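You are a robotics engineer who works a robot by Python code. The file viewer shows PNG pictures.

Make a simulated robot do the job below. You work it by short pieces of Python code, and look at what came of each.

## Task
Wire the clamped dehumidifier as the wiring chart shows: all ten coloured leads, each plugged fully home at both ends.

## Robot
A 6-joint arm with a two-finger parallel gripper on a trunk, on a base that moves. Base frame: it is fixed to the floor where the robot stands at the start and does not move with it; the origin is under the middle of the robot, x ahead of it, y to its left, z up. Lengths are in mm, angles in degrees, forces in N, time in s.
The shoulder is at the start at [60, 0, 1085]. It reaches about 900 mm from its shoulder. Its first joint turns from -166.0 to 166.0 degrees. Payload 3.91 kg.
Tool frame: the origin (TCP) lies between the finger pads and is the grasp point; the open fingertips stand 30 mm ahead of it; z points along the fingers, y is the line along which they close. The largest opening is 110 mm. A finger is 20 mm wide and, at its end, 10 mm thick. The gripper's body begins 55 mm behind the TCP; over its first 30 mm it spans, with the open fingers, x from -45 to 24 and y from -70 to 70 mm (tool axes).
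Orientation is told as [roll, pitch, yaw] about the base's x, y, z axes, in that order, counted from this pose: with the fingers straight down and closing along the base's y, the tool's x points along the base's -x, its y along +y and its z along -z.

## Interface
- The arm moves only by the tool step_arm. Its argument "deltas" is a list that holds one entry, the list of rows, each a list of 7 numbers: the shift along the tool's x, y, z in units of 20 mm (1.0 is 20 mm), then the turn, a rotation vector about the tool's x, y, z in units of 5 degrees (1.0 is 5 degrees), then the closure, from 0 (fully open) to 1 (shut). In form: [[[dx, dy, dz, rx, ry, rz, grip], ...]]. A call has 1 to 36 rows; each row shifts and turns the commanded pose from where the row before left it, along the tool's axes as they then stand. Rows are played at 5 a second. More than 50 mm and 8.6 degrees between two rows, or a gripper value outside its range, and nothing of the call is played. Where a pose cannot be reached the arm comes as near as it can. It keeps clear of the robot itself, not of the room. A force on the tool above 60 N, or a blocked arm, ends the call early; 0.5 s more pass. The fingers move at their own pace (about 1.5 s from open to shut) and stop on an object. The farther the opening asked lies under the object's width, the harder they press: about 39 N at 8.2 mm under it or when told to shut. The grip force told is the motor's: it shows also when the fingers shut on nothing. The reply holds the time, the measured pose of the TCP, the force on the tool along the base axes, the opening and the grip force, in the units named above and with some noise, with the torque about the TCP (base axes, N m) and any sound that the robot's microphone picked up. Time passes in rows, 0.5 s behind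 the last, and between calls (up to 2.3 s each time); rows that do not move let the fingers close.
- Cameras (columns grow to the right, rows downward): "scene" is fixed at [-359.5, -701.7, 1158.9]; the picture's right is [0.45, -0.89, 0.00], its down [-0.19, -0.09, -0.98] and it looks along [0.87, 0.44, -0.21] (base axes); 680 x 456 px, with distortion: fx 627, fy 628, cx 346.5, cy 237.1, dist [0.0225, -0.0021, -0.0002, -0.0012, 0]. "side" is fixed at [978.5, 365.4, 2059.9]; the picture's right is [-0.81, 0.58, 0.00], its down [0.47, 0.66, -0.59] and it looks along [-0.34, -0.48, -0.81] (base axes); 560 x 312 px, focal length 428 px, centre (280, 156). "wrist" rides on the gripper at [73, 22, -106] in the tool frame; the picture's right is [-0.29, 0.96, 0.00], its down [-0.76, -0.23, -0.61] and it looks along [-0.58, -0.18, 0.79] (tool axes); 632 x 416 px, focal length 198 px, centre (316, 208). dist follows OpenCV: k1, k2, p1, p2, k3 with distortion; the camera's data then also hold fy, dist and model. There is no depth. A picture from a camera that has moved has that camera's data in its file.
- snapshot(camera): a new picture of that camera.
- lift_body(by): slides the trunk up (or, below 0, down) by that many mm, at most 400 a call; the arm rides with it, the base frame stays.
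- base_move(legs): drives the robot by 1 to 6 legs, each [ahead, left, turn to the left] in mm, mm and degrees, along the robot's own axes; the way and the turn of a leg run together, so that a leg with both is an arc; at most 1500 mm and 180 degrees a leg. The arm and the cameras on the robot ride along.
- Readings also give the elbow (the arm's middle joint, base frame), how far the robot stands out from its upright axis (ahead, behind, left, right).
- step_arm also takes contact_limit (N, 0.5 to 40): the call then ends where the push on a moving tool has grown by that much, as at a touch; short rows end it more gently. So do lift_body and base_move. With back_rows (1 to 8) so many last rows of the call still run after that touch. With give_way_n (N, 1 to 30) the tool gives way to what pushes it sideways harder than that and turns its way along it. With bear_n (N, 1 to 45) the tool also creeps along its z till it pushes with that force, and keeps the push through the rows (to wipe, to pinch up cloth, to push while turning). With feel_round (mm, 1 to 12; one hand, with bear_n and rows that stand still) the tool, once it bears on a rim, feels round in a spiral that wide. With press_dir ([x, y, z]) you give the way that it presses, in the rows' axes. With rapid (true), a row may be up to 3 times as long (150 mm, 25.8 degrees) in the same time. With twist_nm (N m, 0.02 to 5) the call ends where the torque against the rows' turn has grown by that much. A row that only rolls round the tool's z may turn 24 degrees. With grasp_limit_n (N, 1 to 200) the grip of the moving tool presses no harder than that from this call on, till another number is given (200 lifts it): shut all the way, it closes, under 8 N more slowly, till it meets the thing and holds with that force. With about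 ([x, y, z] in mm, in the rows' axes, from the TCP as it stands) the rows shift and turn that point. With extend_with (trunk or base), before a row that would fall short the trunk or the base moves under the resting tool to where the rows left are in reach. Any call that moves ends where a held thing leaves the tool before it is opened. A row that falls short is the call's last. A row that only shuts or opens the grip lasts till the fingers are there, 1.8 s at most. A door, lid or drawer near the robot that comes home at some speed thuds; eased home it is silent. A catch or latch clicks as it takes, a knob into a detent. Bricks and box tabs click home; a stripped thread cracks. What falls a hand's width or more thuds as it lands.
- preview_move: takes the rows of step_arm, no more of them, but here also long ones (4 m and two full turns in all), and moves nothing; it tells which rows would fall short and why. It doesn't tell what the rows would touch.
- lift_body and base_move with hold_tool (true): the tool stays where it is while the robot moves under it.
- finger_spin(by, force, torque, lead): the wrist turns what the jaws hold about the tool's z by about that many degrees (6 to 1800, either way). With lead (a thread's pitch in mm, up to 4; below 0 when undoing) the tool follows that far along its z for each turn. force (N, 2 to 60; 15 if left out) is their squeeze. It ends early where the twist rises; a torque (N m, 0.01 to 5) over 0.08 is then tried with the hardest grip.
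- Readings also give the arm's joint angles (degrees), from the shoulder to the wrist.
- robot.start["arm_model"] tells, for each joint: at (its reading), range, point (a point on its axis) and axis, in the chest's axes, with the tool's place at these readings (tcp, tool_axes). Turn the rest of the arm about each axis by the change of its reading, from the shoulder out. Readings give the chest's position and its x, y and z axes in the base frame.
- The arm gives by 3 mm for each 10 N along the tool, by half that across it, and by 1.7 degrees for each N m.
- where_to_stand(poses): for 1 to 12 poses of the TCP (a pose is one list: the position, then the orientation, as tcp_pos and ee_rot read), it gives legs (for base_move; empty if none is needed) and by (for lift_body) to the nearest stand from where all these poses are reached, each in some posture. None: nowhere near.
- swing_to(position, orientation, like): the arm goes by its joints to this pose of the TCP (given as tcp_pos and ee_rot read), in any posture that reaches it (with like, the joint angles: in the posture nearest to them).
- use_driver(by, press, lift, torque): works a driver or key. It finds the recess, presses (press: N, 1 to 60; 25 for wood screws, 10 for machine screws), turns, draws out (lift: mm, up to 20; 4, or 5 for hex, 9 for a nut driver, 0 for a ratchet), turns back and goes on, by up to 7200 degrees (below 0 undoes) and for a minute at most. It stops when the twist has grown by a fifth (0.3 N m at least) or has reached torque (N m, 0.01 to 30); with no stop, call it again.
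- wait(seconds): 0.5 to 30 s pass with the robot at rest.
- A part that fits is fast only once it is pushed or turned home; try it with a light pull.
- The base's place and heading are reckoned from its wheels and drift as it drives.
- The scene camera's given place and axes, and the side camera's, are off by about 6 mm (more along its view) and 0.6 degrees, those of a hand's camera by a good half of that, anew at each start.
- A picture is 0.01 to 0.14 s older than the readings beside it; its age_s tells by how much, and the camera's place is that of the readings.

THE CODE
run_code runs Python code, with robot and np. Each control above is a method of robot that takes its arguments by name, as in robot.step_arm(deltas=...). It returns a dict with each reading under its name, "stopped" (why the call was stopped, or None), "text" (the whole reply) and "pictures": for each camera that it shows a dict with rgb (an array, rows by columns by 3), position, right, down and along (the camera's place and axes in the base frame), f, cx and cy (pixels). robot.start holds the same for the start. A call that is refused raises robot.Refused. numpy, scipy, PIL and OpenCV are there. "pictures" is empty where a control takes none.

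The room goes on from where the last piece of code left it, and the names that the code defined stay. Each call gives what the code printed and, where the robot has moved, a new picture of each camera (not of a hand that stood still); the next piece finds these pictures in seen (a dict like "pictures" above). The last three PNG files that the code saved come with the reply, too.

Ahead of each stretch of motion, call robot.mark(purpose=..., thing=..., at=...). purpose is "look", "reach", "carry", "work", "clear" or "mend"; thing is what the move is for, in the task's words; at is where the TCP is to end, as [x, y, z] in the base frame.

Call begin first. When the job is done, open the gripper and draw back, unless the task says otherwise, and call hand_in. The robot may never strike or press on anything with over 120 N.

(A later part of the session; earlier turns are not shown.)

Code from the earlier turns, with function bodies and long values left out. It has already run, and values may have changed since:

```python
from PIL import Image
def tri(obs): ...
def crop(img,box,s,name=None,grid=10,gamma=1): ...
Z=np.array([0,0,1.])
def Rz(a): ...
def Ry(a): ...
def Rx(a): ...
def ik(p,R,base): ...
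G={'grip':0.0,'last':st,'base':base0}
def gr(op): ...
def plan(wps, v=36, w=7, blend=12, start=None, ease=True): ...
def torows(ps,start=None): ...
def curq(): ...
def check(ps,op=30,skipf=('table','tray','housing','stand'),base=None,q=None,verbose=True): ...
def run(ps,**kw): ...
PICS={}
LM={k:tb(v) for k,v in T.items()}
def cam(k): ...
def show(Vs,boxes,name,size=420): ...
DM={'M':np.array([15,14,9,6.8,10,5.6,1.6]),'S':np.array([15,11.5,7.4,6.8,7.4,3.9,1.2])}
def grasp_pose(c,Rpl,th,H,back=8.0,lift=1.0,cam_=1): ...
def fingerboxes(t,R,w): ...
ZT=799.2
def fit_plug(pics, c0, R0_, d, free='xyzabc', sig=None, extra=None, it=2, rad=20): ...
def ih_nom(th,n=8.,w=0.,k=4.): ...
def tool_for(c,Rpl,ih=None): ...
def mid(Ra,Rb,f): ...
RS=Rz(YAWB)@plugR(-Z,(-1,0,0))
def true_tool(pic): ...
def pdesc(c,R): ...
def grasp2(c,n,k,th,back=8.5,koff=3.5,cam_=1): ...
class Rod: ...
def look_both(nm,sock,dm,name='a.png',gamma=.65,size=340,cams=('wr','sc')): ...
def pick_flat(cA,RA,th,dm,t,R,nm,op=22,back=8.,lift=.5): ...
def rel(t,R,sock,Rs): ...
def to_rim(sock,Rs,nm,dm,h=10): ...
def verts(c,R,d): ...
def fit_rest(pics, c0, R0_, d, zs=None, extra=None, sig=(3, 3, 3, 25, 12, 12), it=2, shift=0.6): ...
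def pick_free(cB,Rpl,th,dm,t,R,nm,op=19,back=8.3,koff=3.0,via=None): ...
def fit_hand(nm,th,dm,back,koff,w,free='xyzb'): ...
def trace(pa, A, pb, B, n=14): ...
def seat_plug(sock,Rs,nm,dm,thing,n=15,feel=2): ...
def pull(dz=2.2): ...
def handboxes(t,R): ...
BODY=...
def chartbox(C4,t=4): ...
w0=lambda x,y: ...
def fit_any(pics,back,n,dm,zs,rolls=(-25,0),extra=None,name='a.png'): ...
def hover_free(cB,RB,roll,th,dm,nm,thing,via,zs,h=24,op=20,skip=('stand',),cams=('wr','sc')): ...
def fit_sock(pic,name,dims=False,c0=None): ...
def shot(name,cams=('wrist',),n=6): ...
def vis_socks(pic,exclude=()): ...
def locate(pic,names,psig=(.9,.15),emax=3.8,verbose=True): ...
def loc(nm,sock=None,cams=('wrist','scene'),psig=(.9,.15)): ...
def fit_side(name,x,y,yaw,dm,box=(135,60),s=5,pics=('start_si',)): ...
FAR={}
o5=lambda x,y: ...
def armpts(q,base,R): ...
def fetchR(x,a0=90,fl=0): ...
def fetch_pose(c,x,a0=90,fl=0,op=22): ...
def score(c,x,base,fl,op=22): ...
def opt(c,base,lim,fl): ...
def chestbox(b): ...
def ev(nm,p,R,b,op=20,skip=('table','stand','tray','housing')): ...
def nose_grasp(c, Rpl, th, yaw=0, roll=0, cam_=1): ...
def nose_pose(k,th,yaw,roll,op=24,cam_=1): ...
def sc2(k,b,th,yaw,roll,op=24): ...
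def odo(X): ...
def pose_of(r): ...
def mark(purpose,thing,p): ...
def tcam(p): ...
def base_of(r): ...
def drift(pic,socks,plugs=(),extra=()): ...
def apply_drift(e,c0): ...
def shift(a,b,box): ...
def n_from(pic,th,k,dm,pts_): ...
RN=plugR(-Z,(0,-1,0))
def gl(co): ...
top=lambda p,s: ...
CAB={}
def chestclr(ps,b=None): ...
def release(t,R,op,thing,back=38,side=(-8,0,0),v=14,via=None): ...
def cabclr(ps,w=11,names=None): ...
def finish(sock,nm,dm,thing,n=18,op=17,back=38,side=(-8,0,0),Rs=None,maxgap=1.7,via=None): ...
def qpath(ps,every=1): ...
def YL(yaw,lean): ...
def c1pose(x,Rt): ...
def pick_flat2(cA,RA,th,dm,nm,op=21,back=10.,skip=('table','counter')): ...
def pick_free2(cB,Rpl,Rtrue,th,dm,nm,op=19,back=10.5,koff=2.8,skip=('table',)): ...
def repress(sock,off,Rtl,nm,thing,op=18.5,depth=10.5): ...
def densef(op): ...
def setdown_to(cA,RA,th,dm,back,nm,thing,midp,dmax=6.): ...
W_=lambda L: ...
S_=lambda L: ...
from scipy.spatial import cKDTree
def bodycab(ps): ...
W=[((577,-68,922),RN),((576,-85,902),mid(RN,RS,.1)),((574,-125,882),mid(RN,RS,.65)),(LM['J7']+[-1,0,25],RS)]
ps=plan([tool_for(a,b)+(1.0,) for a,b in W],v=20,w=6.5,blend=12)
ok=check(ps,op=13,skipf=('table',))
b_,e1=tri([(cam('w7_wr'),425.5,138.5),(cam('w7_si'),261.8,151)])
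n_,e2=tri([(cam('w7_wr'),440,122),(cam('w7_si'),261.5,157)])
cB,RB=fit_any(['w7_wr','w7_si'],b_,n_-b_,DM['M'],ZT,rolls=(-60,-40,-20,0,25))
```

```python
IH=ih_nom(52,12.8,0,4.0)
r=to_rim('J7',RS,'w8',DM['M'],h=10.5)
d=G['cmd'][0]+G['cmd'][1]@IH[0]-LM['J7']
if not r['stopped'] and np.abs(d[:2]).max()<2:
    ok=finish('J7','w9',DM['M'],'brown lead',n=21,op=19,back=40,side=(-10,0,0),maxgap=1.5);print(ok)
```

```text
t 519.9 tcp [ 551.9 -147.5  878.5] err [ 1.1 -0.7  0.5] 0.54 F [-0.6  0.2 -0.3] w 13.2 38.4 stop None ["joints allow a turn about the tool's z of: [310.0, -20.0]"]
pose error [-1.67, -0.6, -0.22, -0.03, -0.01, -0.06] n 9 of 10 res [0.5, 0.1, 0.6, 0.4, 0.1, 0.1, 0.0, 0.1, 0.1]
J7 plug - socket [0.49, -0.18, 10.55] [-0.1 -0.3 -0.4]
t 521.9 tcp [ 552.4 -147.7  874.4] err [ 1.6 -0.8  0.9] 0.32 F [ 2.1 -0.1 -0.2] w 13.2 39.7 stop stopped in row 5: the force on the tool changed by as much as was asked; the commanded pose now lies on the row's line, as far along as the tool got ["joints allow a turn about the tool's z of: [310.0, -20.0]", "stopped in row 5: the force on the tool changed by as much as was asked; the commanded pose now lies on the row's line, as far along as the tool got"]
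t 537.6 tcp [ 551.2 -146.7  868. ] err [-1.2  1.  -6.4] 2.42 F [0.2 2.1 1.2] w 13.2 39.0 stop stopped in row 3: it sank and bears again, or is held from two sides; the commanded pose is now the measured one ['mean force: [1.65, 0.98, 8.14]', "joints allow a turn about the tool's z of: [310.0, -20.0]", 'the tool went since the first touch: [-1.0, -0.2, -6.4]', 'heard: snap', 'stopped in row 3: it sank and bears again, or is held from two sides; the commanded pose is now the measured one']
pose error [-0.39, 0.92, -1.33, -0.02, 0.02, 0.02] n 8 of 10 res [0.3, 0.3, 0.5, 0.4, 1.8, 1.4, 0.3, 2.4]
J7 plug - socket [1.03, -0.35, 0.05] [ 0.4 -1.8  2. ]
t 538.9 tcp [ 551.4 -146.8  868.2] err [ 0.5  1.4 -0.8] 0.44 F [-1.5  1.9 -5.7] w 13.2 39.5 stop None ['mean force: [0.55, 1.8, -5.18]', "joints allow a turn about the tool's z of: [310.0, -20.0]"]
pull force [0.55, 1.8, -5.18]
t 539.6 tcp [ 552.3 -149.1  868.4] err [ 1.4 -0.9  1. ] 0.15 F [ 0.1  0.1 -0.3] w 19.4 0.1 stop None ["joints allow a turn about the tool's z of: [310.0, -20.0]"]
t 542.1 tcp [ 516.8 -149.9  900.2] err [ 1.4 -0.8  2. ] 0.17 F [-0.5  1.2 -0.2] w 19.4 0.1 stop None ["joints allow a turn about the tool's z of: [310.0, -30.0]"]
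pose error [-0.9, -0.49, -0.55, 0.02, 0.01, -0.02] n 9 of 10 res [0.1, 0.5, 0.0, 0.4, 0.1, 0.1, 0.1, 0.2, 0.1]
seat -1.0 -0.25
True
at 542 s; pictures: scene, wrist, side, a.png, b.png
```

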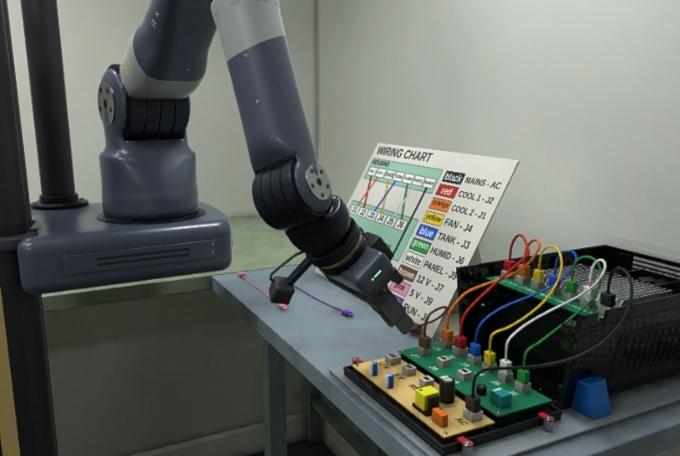

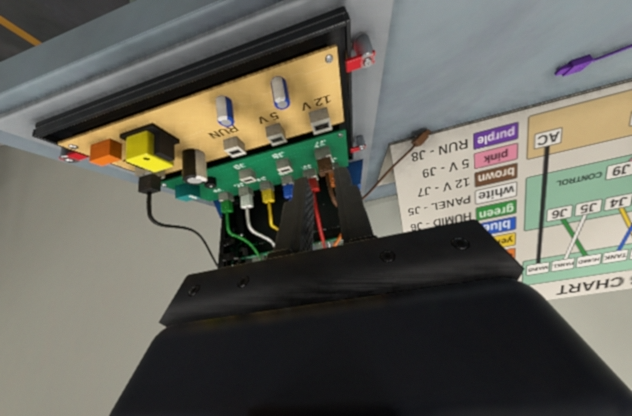

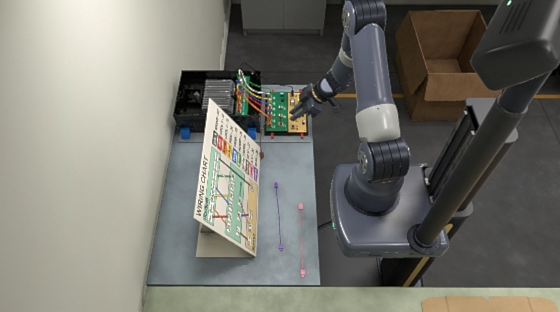

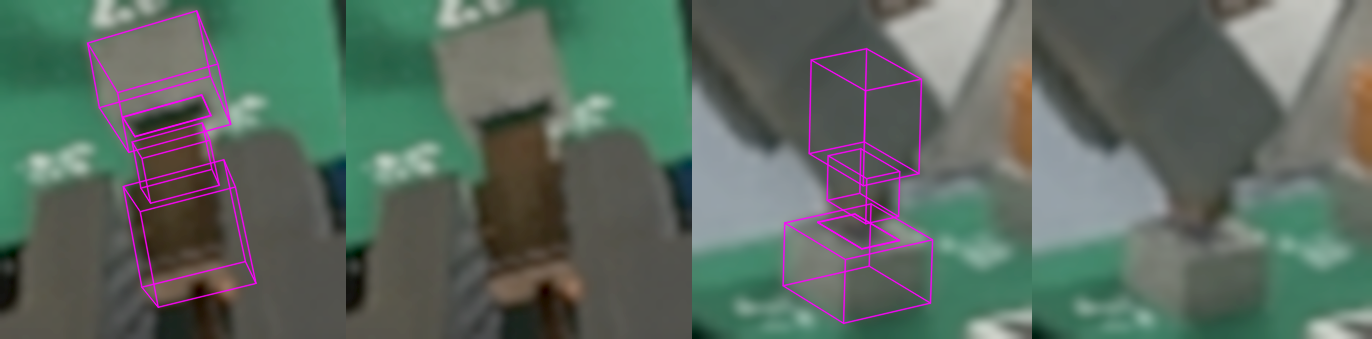

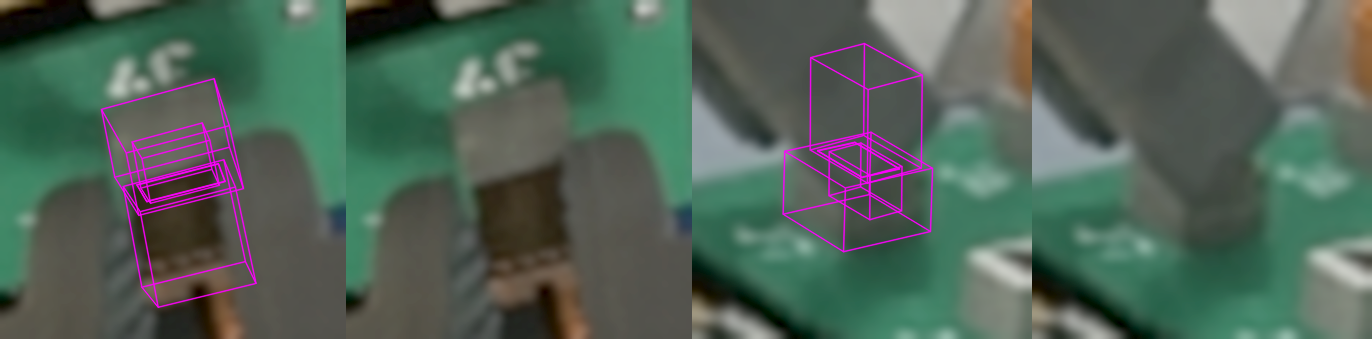

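```python
CAB['brown']=np.array([(573,-147,852),(574,-147,870),(582,-146,884),(598,-143,890),(615,-132,887),(630,-110,872),(638,-80,850),(640,-50,825),(640,-30,812)],float)
def hover_flat(k,th,back,dm,nm,thing,via,yaw=0,op=21):
    cA,RA=FAR[k];pg,Rg=grasp_pose(cA,Rz(yaw)@RA,th,dm[2],back,.5);hv=pg+24*(.6*Z-.5*Rg[:,2])
    ps=plan([(np.array(a,float),b,gr(op)) for a,b in via]+[(hv+[0,8,14],Rg,gr(op)),(hv,Rg,gr(op))],v=32,w=7,blend=16)
    ok=check(ps,op=op,skipf=('table',));print(chestclr(ps),cabclr(ps))
    pv=robot.preview_move(deltas=[torows(ps)]);print(pv['text'][:300])
    assert ok and chestclr(ps)>20
    mark('reach',thing,pg);r=run(ps+[ps[-1]])
    shot(nm,('wrist','scene','side'));t,R=true_tool(nm+'_wr');G['cmd']=(t,R)
    outs=[fit_plug([nm+'_wr'],cA+dx*RA[:,0],RA,dm,free='xyc',extra=fingerboxes(t,R,op),sig=[4,4,4,8,8,8],it=3) for dx in(-3,0,3)]
    c,Rr,e,Vs,B=min(outs,key=lambda o:o[2]);pdesc(c,Rr);print(e);show(Vs,B[:2],'a.png',420);return c,Rr
cA,RA=hover_flat('purpleA',50,10.2,DM['S'],'p1','purple lead',[((525,-95,940),YL(18,-12)),((568,60,915),YL(68,30))])
```

```text
rows 21 margin 30 maxjump 12 clear (40.5, 'body-chart', 20) qend [-12.1  67.4 115.4 -83.4  49.6   3.7]
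73 {'red': (75.5, 0), 'orange': (73.8, 2), 'blue': (79.9, 0), 'white': (115.3, 0), 'green': (140.8, 0), 'brown': (34.9, 0)}
every row is in reach
t 547.4 tcp [588.9 128.4 848.5] err [ 1.3 -1.4 -0.3] 0.19 F [-0.6  0.5  0.6] w 21.4 0.1 stop None ["joints allow a turn about the tool's z of: [160.0, -170.0]"]
shoulder [590.8, 93.56, 803.1] heading -86.1 dip -0.0 roll 0.0 k [0.0, 0.0, 1.0]
0.752518768906736
at 547 s; pictures: scene, wrist, side, a.png
```

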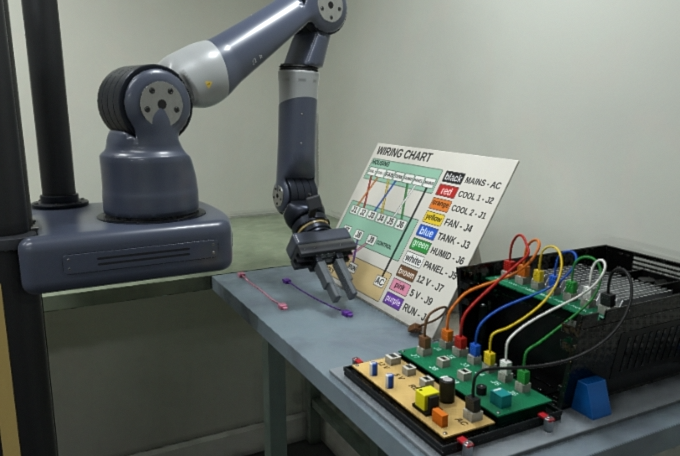

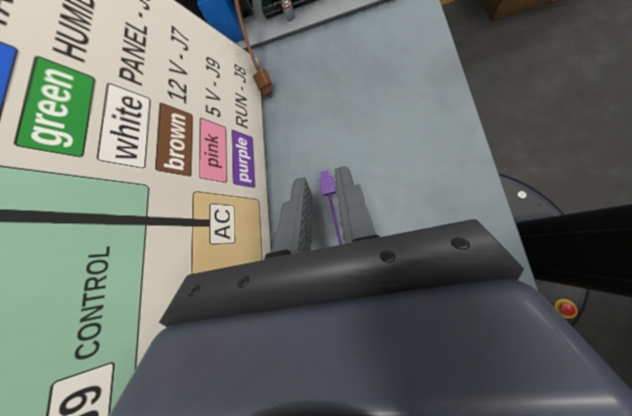

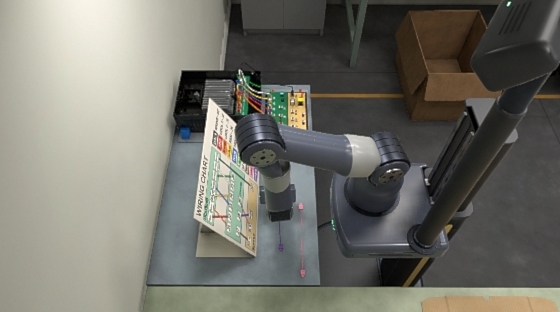

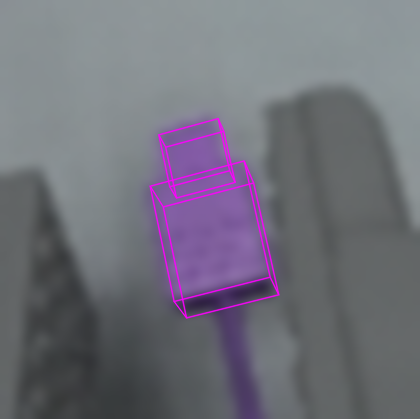

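```python
IH=pick_flat2(cA,RA,50,DM['S'],'p2',op=20,back=10.0,skip=('table',))
t,R=G['cmd'];c,Rp=t+R@IH[0],R@IH[1]
W=[(c+[-1,-8,18],Rp),((572,20,860),mid(Rp,RN,.4)),((548,-60,882),mid(Rp,RN,.85)),((540,-125,884),RN),((553,-175,876),mid(RN,RS,.55)),(LM['J8']+[-2,0,24],RS)]
ps=plan([tool_for(a,b)+(1.0,) for a,b in W],v=22,w=7,blend=14)
ok=check(ps,op=11,skipf=('table',));print(chestclr(ps),cabclr(ps),bodycab(ps))
```

```text
rows 7 margin 37 maxjump 1 clear (28.5, 'body-chart', 6) qend [-10.1  71.5 113.4 -87.3  49.6   6.4]
t 549.6 tcp [588.7 121.5 827.3] err [-0.3  1.4  3.4] 0.4 F [0.3 0.6 2. ] w 20.2 0.1 stop stopped in row 8: the force on the tool changed by as much as was asked; the commanded pose now lies on the row's line, as far along as the tool got ["joints allow a turn about the tool's z of: [160.0, -180.0]", "stopped in row 8: the force on the tool changed by as much as was asked; the commanded pose now lies on the row's line, as far along as the tool got"]
open fit 1.13 C1 z 800.1
theta 50.0 shoulder from C1 [10.86, 1.12, 3.3] y in plug axes [-0.004, -1.0, 0.0]
t 550.4 tcp [589.1 121.3 827.3] err [ 0.4 -0.2 -0.4] 0.0 F [0.1 0.6 1.3] w 10.8 38.7 stop None ["joints allow a turn about the tool's z of: [160.0, -180.0]"]
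rows 31 margin 11 maxjump 44 clear (31.2, 'body-chart', 0) qend [  75.8   59.5   93.    71.7   40.8 -137. ]
75 {'red': (43.4, 30), 'orange': (51.9, 30), 'blue': (37.3, 30), 'white': (64.5, 30), 'green': (90.7, 30), 'brown': (20.7, 17)} (np.float64(54.9), 14)
at 550 s; pictures: scene, wrist, side, a.png
```

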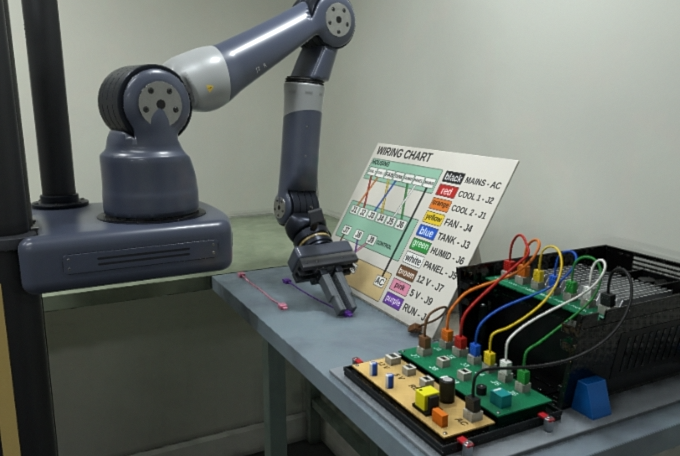

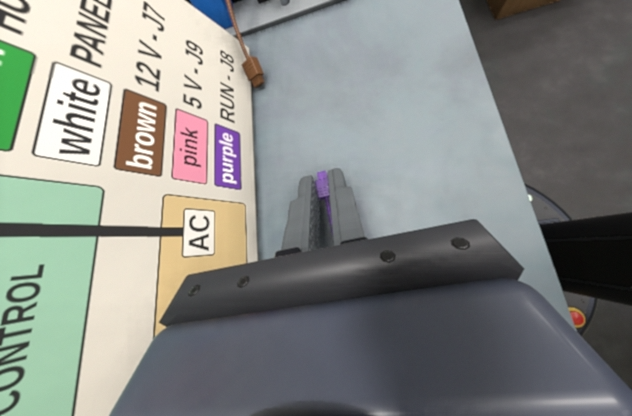

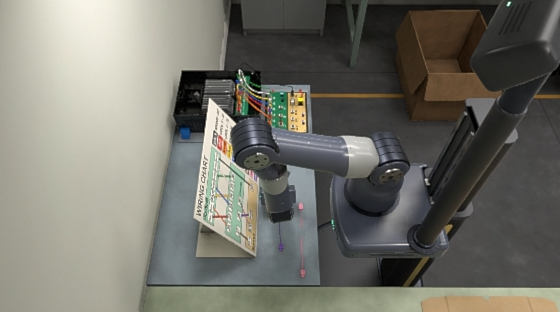

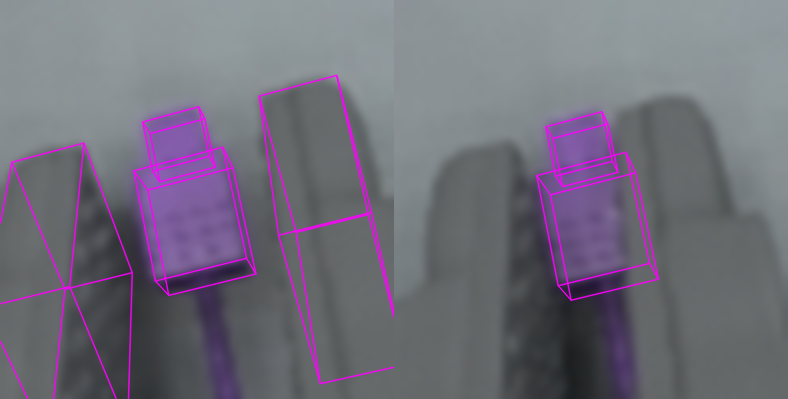

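```python
def qstat(ps):
    q=curq();m6=1e9;j=0
    for p,R,g in ps:
        q1=min(ik(p,R,G['base']),key=lambda a:np.abs(a-q).max());j=max(j,np.abs(q1-q).max());q=q1;m6=min(m6,abs(q[4]))
    return round(m6),round(j),q.round(0)
qpath(ps,2)
for W1 in([((580,40,880),mid(Rp,RN,.1)),((562,-30,895),mid(Rp,RN,.45)),((545,-85,892),mid(Rp,RN,.9))],
          [((580,50,885),Ry(6)@mid(Rp,RN,.25)),((562,-20,895),Ry(8)@mid(Rp,RN,.55)),((545,-80,892),mid(Rp,RN,.92))]):
    W=[(c+[-1,-8,18],Rp)]+W1+[((540,-130,884),RN),((553,-175,876),mid(RN,RS,.55)),(LM['J8']+[-2,0,24],RS)]
    ps=plan([tool_for(a,b)+(1.0,) for a,b in W],v=22,w=7,blend=14);print(len(ps),qstat(ps))
```

```text
0 [589. 119. 832.] [-10.  70. 114. -87.  49.   5.]
2 [585.  96. 855.] [ -1.  63. 119. -93.  43.   2.]
4 [578.  64. 874.] [ 14.  53. 122. -98.  28. -10.]
6 [572.  32. 892.] [ 28.  46. 120. -66.  14. -56.]
8 [564.  -3. 901.] [  41.   45.  113.   -3.   21. -130.]
10 [557. -38. 907.] [  51.   48.  102.   12.   39. -152.]
12 [549. -73. 913.] [  58.   54.   89.   15.   59. -159.]
14 [ 544. -114.  913.] [  63.   61.   76.   16.   74. -161.]
16 [ 540. -149.  911.] [  66.   67.   65.   17.   84. -160.]
18 [ 538. -162.  909.] [  70.   67.   66.   23.   82. -154.]
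20 [ 537. -174.  907.] [  73.   66.   68.   29.   77. -147.]
22 [ 535. -185.  904.] [  75.   65.   72.   35.   71. -142.]
24 [ 537. -190.  901.] [  77.   63.   77.   43.   63. -138.]
26 [ 541. -190.  896.] [  77.   62.   84.   52.   54. -136.]
28 [ 545. -189.  891.] [  77.   60.   90.   64.   45. -136.]
30 [ 547. -189.  889.] [  76.   60.   93.   72.   41. -137.]
33 (17, 37, array([  76.,   60.,   93.,   72.,   41., -137.]))
32 (27, 23, array([  76.,   60.,   93.,   72.,   41., -137.]))
at 550 s; pictures: none, as the robot has not moved
```

```python
ok=check(ps,op=11,skipf=('table',));print(chestclr(ps),cabclr(ps),bodycab(ps))
if ok:
    mark('carry','purple lead',tool_for(LM['J8'],RS)[0]);r=run(ps+[ps[-1]])
    t,R=loc('p3','J8',('wrist','scene','side'));rel(t,R,'J8',RS);G['cmd']=(t,R);look_both('p3','J8',DM['S'],gamma=.7)
```

```text
rows 32 margin 11 maxjump 23 clear (31.2, 'body-chart', 0) qend [  75.8   59.5   93.    71.7   40.8 -137. ]
87 {'red': (43.4, 31), 'orange': (51.9, 31), 'blue': (37.3, 31), 'white': (64.5, 31), 'green': (90.7, 31), 'brown': (21.2, 18)} (np.float64(58.6), 15)
t 557.7 tcp [ 545.8 -190.1  888.4] err [-1.1 -1.3 -0.2] 0.27 F [ 0.6 -0.5 -0.7] w 10.8 38.8 stop None ["joints allow a turn about the tool's z of: [310.0, -30.0]"]
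pose error [-0.89, -0.31, -1.13, 0.04, -0.04, 0.01] n 8 of 10 res [1.2, 1.3, 0.3, 0.1, 0.7, 0.2, 0.1, 0.2]
J8 plug - socket [-3.74, -0.79, 23.42] [ 0.4 -0.3  0. ]
at 558 s; pictures: scene, wrist, side, a.png
```

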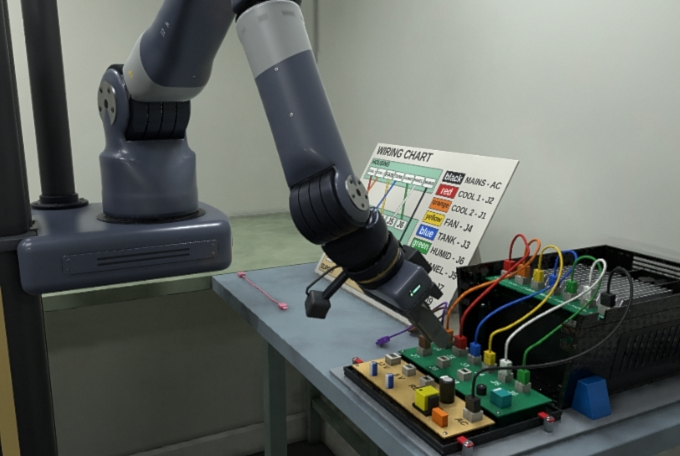

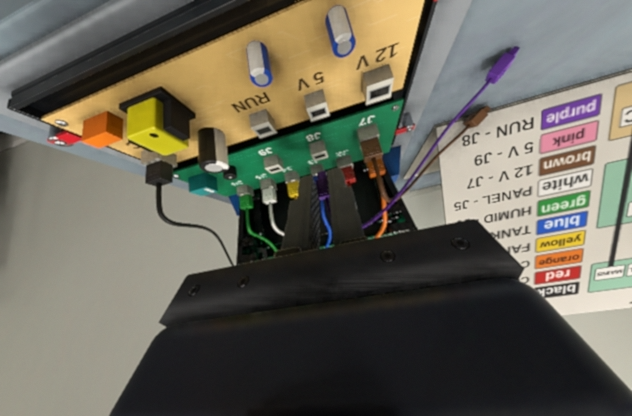

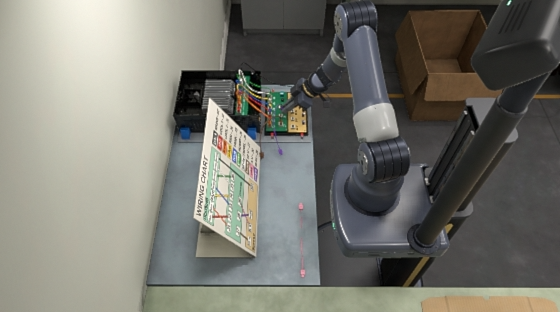

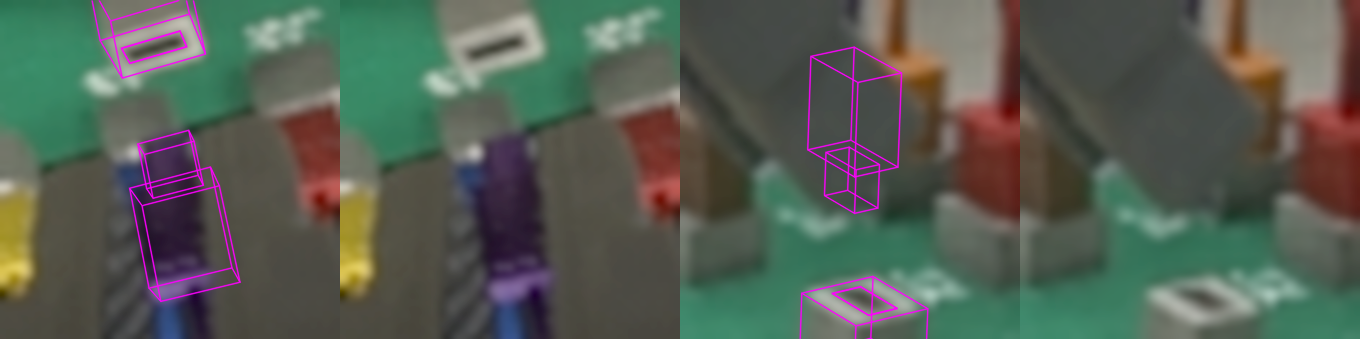

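```python
r=to_rim('J8',RS,'p4',DM['S'],h=10)
d=G['cmd'][0]+G['cmd'][1]@IH[0]-LM['J8']
if not r['stopped'] and np.abs(d[:2]).max()<2:
    ok=finish('J8','p5',DM['S'],'purple lead',n=18,op=17,back=40,side=(-10,0,0),maxgap=1.5);print(ok)
```

```text
t 558.9 tcp [ 549.4 -189.9  875.4] err [ 0.5 -1.2  0.8] 0.13 F [ 0.5 -0.9 -0.5] w 10.8 39.1 stop None ["joints allow a turn about the tool's z of: [310.0, -30.0]"]
pose error [-1.12, 0.06, -1.15, -0.01, -0.04, 0.04] n 7 of 9 res [0.4, 0.3, 0.2, 0.7, 0.3, 0.1, 0.1]
J8 plug - socket [0.04, 0.01, 10.83] [-0.1 -0.   0.1]
t 560.5 tcp [ 549.9 -190.3  873.3] err [ 1.  -1.5  2.7] 0.09 F [2.  0.3 0.2] w 10.8 39.0 stop stopped in row 5: the force on the tool changed by as much as was asked; the commanded pose now lies on the row's line, as far along as the tool got ["joints allow a turn about the tool's z of: [310.0, -30.0]", "stopped in row 5: the force on the tool changed by as much as was asked; the commanded pose now lies on the row's line, as far along as the tool got"]
t 563.9 tcp [ 550.8 -189.5  863.5] err [ 0.9  0.8 -9.8] 2.29 F [0.2 1.3 3.4] w 10.8 39.1 stop stopped in row 3: it sank and bears again, or is held from two sides; the commanded pose is now the measured one ['mean force: [1.64, 0.12, 7.77]', "joints allow a turn about the tool's z of: [310.0, -30.0]", 'the tool went since the first touch: [-0.6, 0.7, -6.3]', 'heard: snap', 'stopped in row 3: it sank and bears again, or is held from two sides; the commanded pose is now the measured one']
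pose error [-0.36, 0.12, -1.71, -0.01, 0.09, 0.0] n 6 of 9 res [0.5, 0.4, 0.2, 0.1, 1.5, 3.0]
J8 plug - socket [1.26, 0.15, 0.31] [-0.1 -2.1  0.8]
t 565.1 tcp [ 550.9 -189.6  863.8] err [ 1.8 -0.6 -2.4] 0.31 F [-1.6  3.1 -5.5] w 10.8 39.0 stop None ['mean force: [0.37, 2.19, -4.87]', "joints allow a turn about the tool's z of: [310.0, -30.0]"]
pull force [0.37, 2.19, -4.87]
t 565.8 tcp [ 550.3 -191.   863.5] err [ 1.2 -2.  -1.1] 0.28 F [ 0.5 -0.2  1.1] w 16.9 0.0 stop None ["joints allow a turn about the tool's z of: [310.0, -30.0]"]
t 568.3 tcp [ 512.9 -190.1  895.5] err [ 0.5 -1.1  1.2] 0.29 F [ 0.4 -1.2  0.4] w 16.9 0.2 stop None ["joints allow a turn about the tool's z of: [310.0, -30.0]"]
pose error [-2.67, -0.12, -0.04, 0.06, 0.09, 0.03] n 8 of 11 res [0.3, 0.2, 0.4, 0.2, 0.4, 0.5, 0.3, 1.6]
seat 0.0 -0.25
True
at 568 s; pictures: scene, wrist, side, a.png, b.png
```

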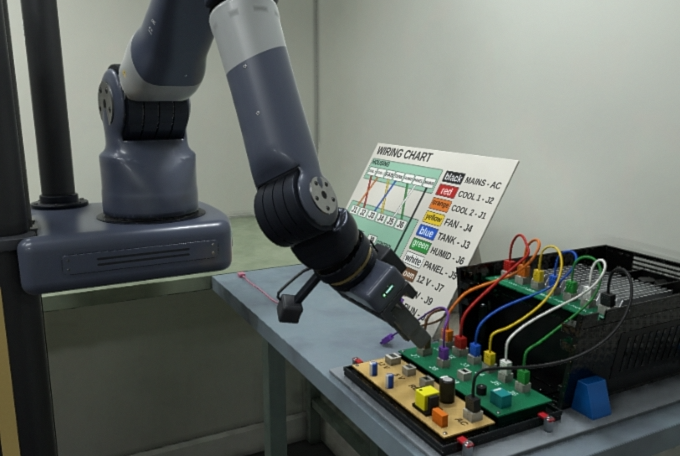

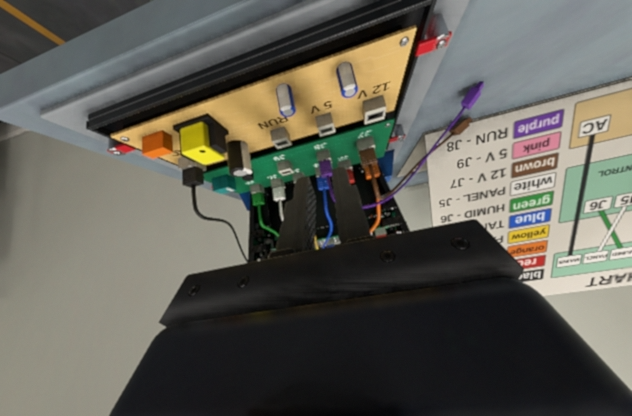

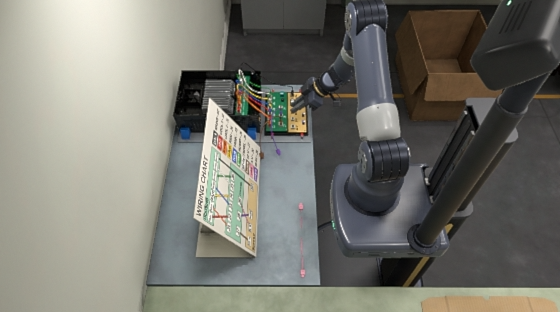

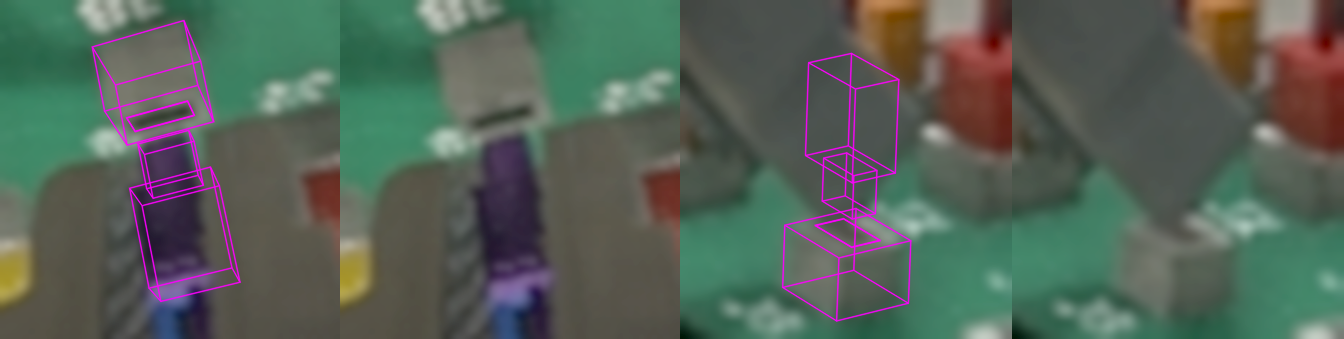

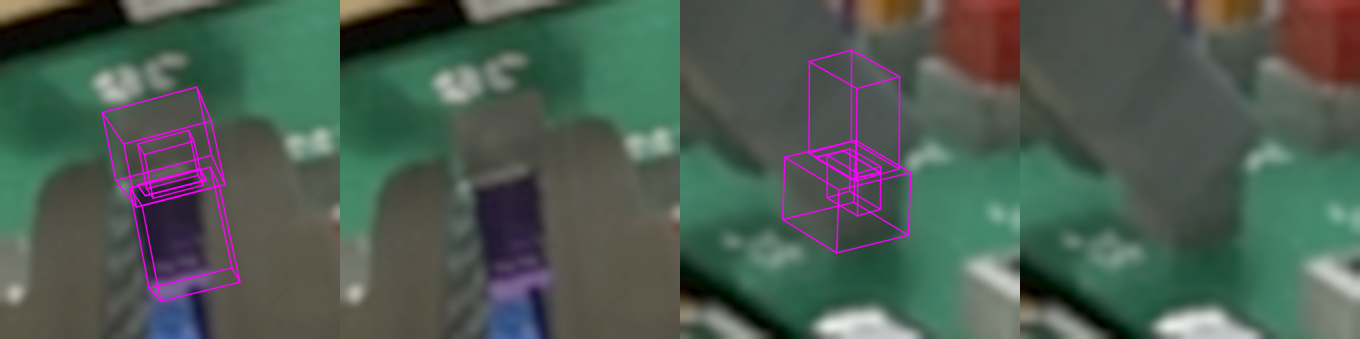

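```python
CAB['purple']=np.array([(573,-189,852),(574,-189,870),(582,-186,884),(596,-175,890),(606,-150,885),(607,-120,866),(600,-85,838),(590,-55,812)],float)
cA,RA=hover_flat('pinkA',50,10.2,DM['S'],'n1','pink lead',[((518,-120,945),YL(18,-14)),((548,50,925),YL(62,26)),((530,170,890),YL(78,47))],yaw=-5)
```

```text
rows 22 margin 29 maxjump 12 clear (41.7, 'finger-tray', 0) qend [-30.   67.5 115.9 -51.1  47.8   3.4]
28 {'red': (79.9, 0), 'orange': (81.0, 1), 'blue': (73.5, 0), 'white': (90.5, 0), 'green': (111.7, 0), 'brown': (41.4, 1), 'purple': (37.5, 0)}
every row is in reach
t 574.0 tcp [516.6 211.  846.8] err [ 2.3  0.1 -2. ] 0.26 F [0.2 0.1 0.1] w 20.5 0.1 stop None ["joints allow a turn about the tool's z of: [60.0, -170.0]"]
shoulder [509.52, 177.03, 803.1] heading -90.2 dip -0.0 roll 0.0 k [0.0, 0.0, 1.0]
1.210778923899657
at 574 s; pictures: scene, wrist, side, a.png
```

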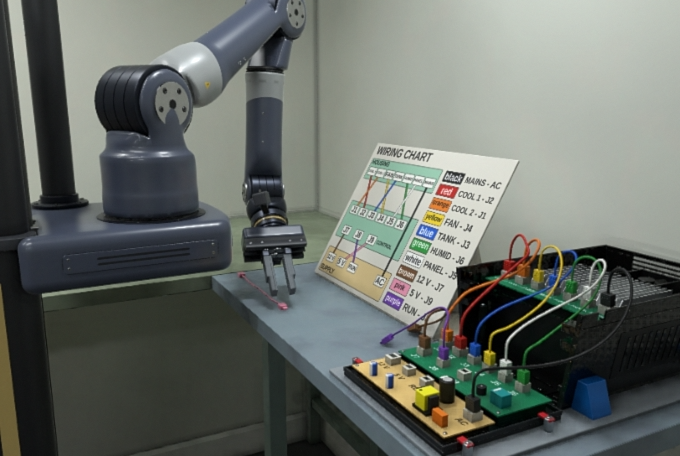

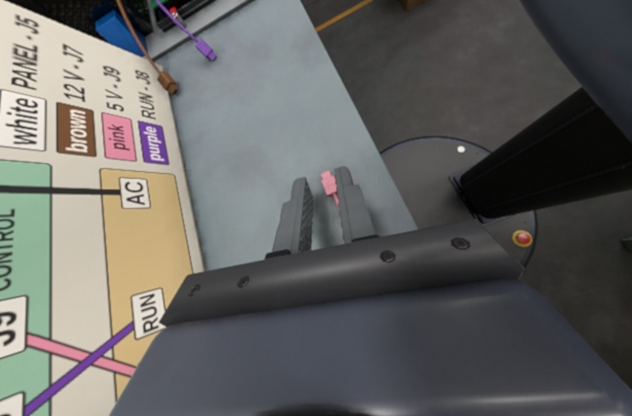

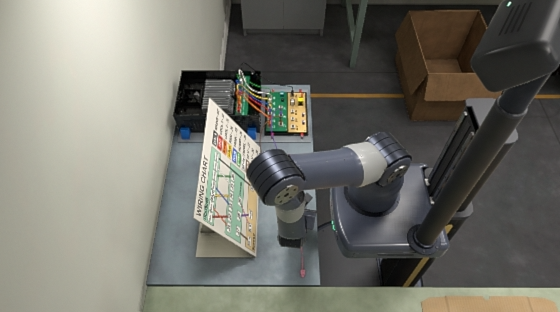

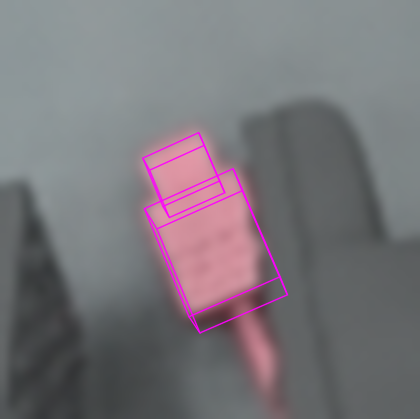

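```python
pg,Rg=grasp_pose(cA,Rz(-5)@RA,50,7.8,9.8,.5);ev('g',pg,Rg,G['base'],20)
IH=pick_flat2(cA,Rz(-5)@RA,50,DM['S'],'n2',op=20,back=9.8,skip=('table',))
t,R=G['cmd'];c,Rp=t+R@IH[0],R@IH[1]
for W1 in([((520,90,878),Ry(6)@mid(Rp,RN,.1)),((524,0,895),Ry(12)@mid(Rp,RN,.45)),((516,-85,892),mid(Rp,RN,.92))],
          [((520,90,878),Ry(10)@mid(Rp,RN,.2)),((524,10,895),Ry(16)@mid(Rp,RN,.55)),((516,-80,892),Ry(4)@mid(Rp,RN,.92))]):
    W=[(c+[0,-8,18],Rp)]+W1+[((514,-165,886),RN),((538,-222,880),mid(RN,RS,.55)),(LM['J9']+[-3,-1,24],RS)]
    ps=plan([tool_for(a,b)+(1.0,) for a,b in W],v=24,w=7,blend=14);print(len(ps),qstat(ps),chestclr(ps),cabclr(ps))
```

```text
g [-30.9  72.2 116.4 -59.9  45.3   9.6] 36 30.0 body-table chest 25
rows 7 margin 36 maxjump 2 clear (30.5, 'body-table', 6) qend [-30.9  72.1 116.4 -59.8  45.3   9.6]
t 576.5 tcp [510.8 203.6 827. ] err [-1.1  0.3  3.1] 0.34 F [0.2 0.1 1.4] w 20.5 0.1 stop stopped in row 10: the force on the tool changed by as much as was asked; the commanded pose now lies on the row's line, as far along as the tool got ["joints allow a turn about the tool's z of: [30.0, -180.0]", "stopped in row 10: the force on the tool changed by as much as was asked; the commanded pose now lies on the row's line, as far along as the tool got"]
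open fit 1.33 C1 z 799.3
theta 50.0 shoulder from C1 [10.71, 0.75, 3.3] y in plug axes [-0.086, -0.996, 0.0]
t 577.2 tcp [510.4 203.1 827.1] err [-0.4 -0.5 -0.3] 0.14 F [0.3 0.7 1.5] w 10.4 38.7 stop None ["joints allow a turn about the tool's z of: [30.0, -180.0]"]
35 (31, 23, array([  77.,   62.,   84.,   65.,   44., -129.])) 22 {'red': (62.9, 34), 'orange': (85.3, 34), 'blue': (40.8, 34), 'white': (39.6, 34), 'green': (56.2, 34), 'brown': (47.7, 19), 'purple': (26.9, 32)}
34 (33, 20, array([  77.,   62.,   84.,   65.,   44., -129.])) 22 {'red': (62.9, 33), 'orange': (85.3, 33), 'blue': (40.8, 33), 'white': (39.6, 33), 'green': (56.2, 33), 'brown': (47.3, 18), 'purple': (26.9, 31)}
at 577 s; pictures: scene, wrist, side, a.png
```

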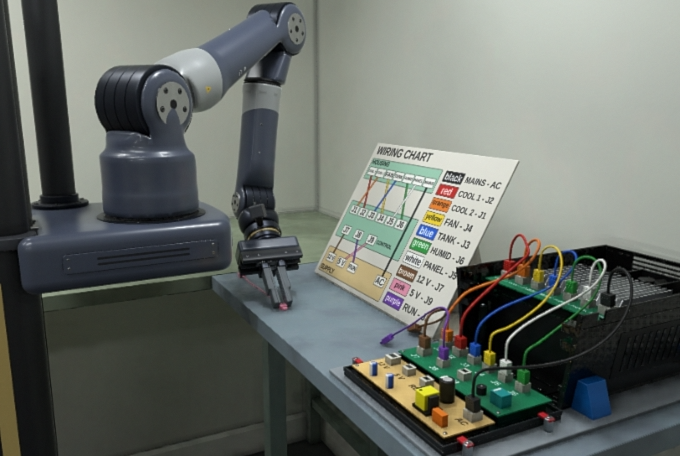

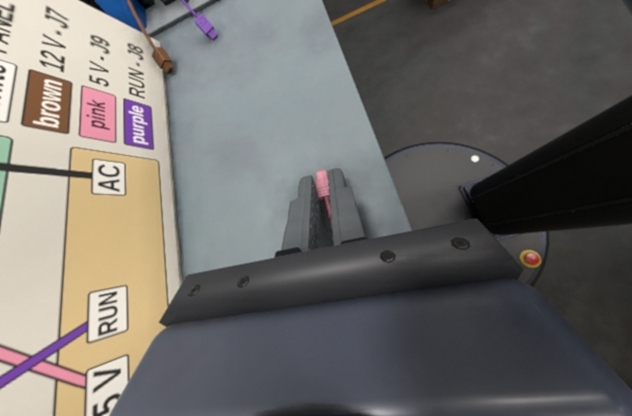

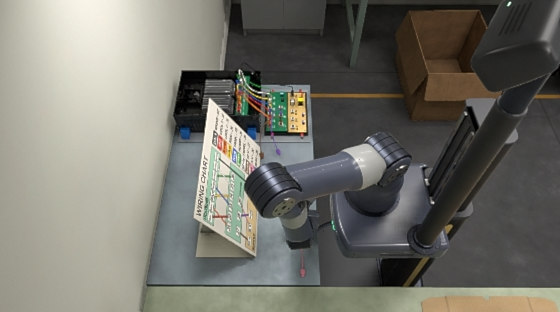

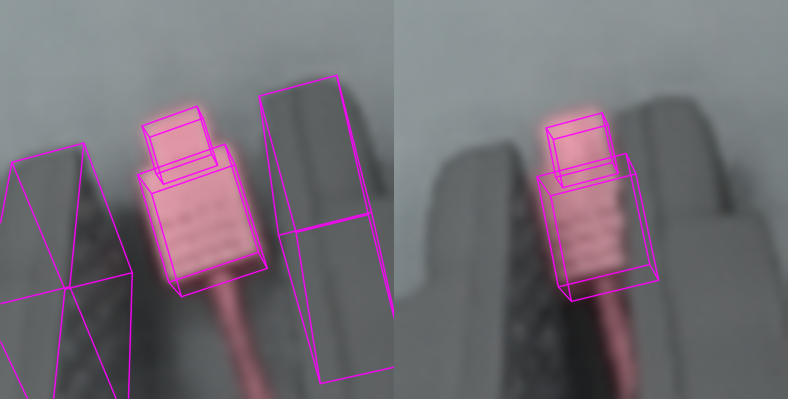

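```python
CAB['black']=np.array([(527,-303,846),(528,-304,860),(528,-304,872),(545,-315,882),(562,-325,884),(580,-335,885),(600,-344,888),(620,-352,893),(660,-362,910),(700,-358,940),(718,-335,965),(721,-312,958)],float)
W=[(c+[0,-8,18],Rp),((520,90,878),Ry(6)@mid(Rp,RN,.1)),((524,0,895),Ry(12)@mid(Rp,RN,.45)),((516,-85,892),mid(Rp,RN,.92)),((514,-165,886),RN),((538,-222,880),mid(RN,RS,.55)),(LM['J9']+[-3,-1,24],RS)]
ps=plan([tool_for(a,b)+(1.0,) for a,b in W],v=24,w=7,blend=14)
ok=check(ps,op=11,skipf=('table',));print(bodycab(ps))
if ok:
    mark('carry','pink lead',tool_for(LM['J9'],RS)[0]);r=run(ps+[ps[-1]])
    t,R=loc('n3','J9',('wrist','scene','side'));rel(t,R,'J9',RS);G['cmd']=(t,R);look_both('n3','J9',DM['S'],gamma=.8)
```

```text
rows 35 margin 9 maxjump 23 clear (25.3, 'finger-cap', 34) qend [  77.3   62.3   84.3   64.7   43.7 -129.2]
(np.float64(57.2), 25)
t 585.2 tcp [ 546.7 -232.1  887.3] err [ 1.  -0.4 -1.1] 0.49 F [-0.2 -0.9 -0.2] w 10.4 38.9 stop None ["joints allow a turn about the tool's z of: [300.0, -40.0]"]
pose error [-0.81, -0.79, -0.75, 0.0, -0.09, 0.06] n 10 of 10 res [0.1, 0.3, 1.0, 0.1, 0.5, 0.9, 0.6, 0.3, 0.1, 1.0]
J9 plug - socket [-3.49, -2.07, 22.89] [ 0.4 -0.2 -0.2]
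at 585 s; pictures: scene, wrist, side, a.png
```

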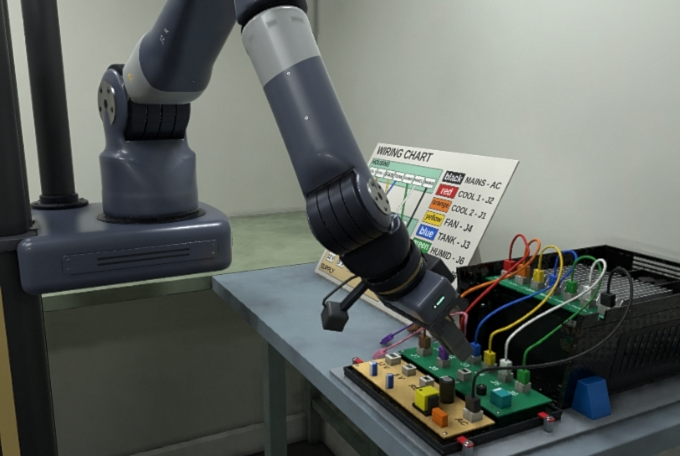

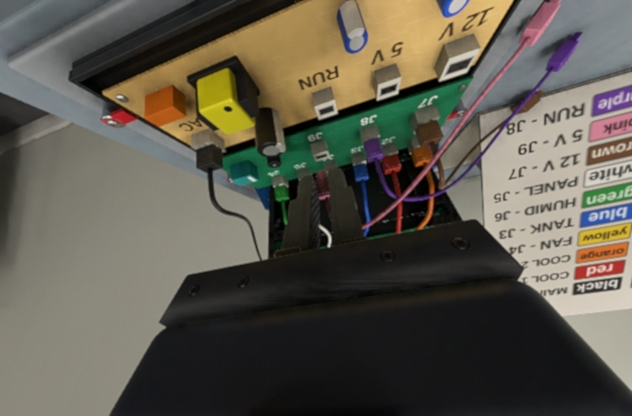

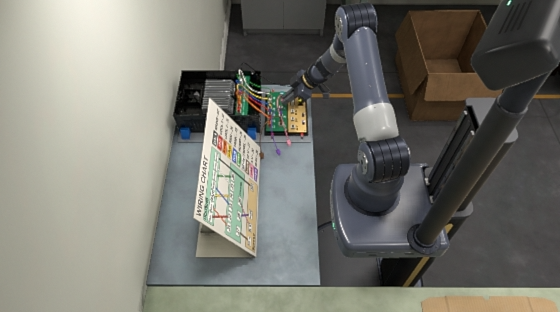

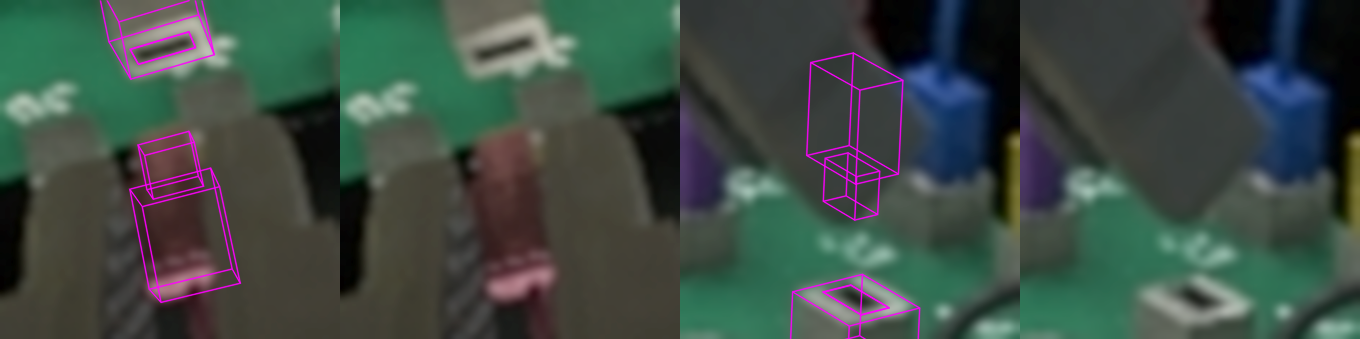

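```python
r=to_rim('J9',RS,'n4',DM['S'],h=10)
d=G['cmd'][0]+G['cmd'][1]@IH[0]-LM['J9']
if not r['stopped'] and np.abs(d[:2]).max()<2:
    ok=finish('J9','n5',DM['S'],'pink lead',n=18,op=17,back=42,side=(-8,0,3),maxgap=1.5);print(ok)
```

```text
t 586.4 tcp [ 548.7 -230.6  875.2] err [0.1 0.1 0.8] 0.26 F [-0.5 -0.6  0.1] w 10.4 39.1 stop None ["joints allow a turn about the tool's z of: [300.0, -40.0]"]
pose error [-0.56, 1.35, -0.29, -0.01, -0.03, 0.05] n 10 of 10 res [0.1, 0.4, 0.2, 0.0, 0.8, 0.8, 0.2, 0.2, 0.1, 1.1]
J9 plug - socket [-0.15, 0.19, 10.35] [-0.  -0.   0.3]
t 588.3 tcp [ 550.3 -231.1  873.1] err [ 1.6 -0.4  2.7] 0.27 F [ 2.7 -0.   1. ] w 10.4 39.4 stop stopped in row 5: the force on the tool changed by as much as was asked; the commanded pose now lies on the row's line, as far along as the tool got ["joints allow a turn about the tool's z of: [300.0, -40.0]", "stopped in row 5: the force on the tool changed by as much as was asked; the commanded pose now lies on the row's line, as far along as the tool got"]
t 591.7 tcp [ 549.7 -230.8  864.4] err [-0.6  0.3 -8.7] 2.41 F [-0.1  1.8  2.6] w 10.4 38.4 stop stopped in row 3: it sank and bears again, or is held from two sides; the commanded pose is now the measured one ['mean force: [2.07, -0.3, 8.14]', "joints allow a turn about the tool's z of: [300.0, -30.0]", 'the tool went since the first touch: [-0.9, 0.5, -6.3]', 'heard: snap', 'stopped in row 3: it sank and bears again, or is held from two sides; the commanded pose is now the measured one']
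pose error [-0.12, 0.65, -0.74, 0.04, -0.01, 0.07] n 9 of 10 res [0.1, 0.5, 0.9, 0.1, 0.6, 0.4, 0.1, 0.3, 0.1]
J9 plug - socket [1.04, -0.13, 0.42] [-0.1 -2.7  0. ]
t 592.9 tcp [ 549.9 -230.9  864.8] err [ 1.5 -0.1 -1.1] 0.62 F [-1.7  2.9 -3.8] w 10.4 39.0 stop None ['mean force: [1.16, 1.99, -4.03]', "joints allow a turn about the tool's z of: [300.0, -30.0]"]
pull force [1.16, 1.99, -4.03]
t 593.8 tcp [ 548.8 -233.6  863.1] err [ 0.4 -2.9 -1.2] 0.23 F [-0.4 -0.9 -0.8] w 17.0 0.0 stop None ["joints allow a turn about the tool's z of: [300.0, -30.0]"]
t 596.4 tcp [ 513.9 -230.9  897.5] err [ 1.9 -0.3 -0.7] 0.21 F [-0.   0.4 -0.4] w 17.0 0.1 stop None ["joints allow a turn about the tool's z of: [300.0, -30.0]"]
pose error [-1.87, 0.91, -0.4, 0.02, -0.05, 0.07] n 11 of 11 res [0.7, 0.3, 0.2, 0.1, 0.5, 0.5, 0.7, 0.5, 0.2, 0.2, 0.7]
seat -0.25 -0.25
True
at 596 s; pictures: scene, wrist, side, a.png, b.png
```

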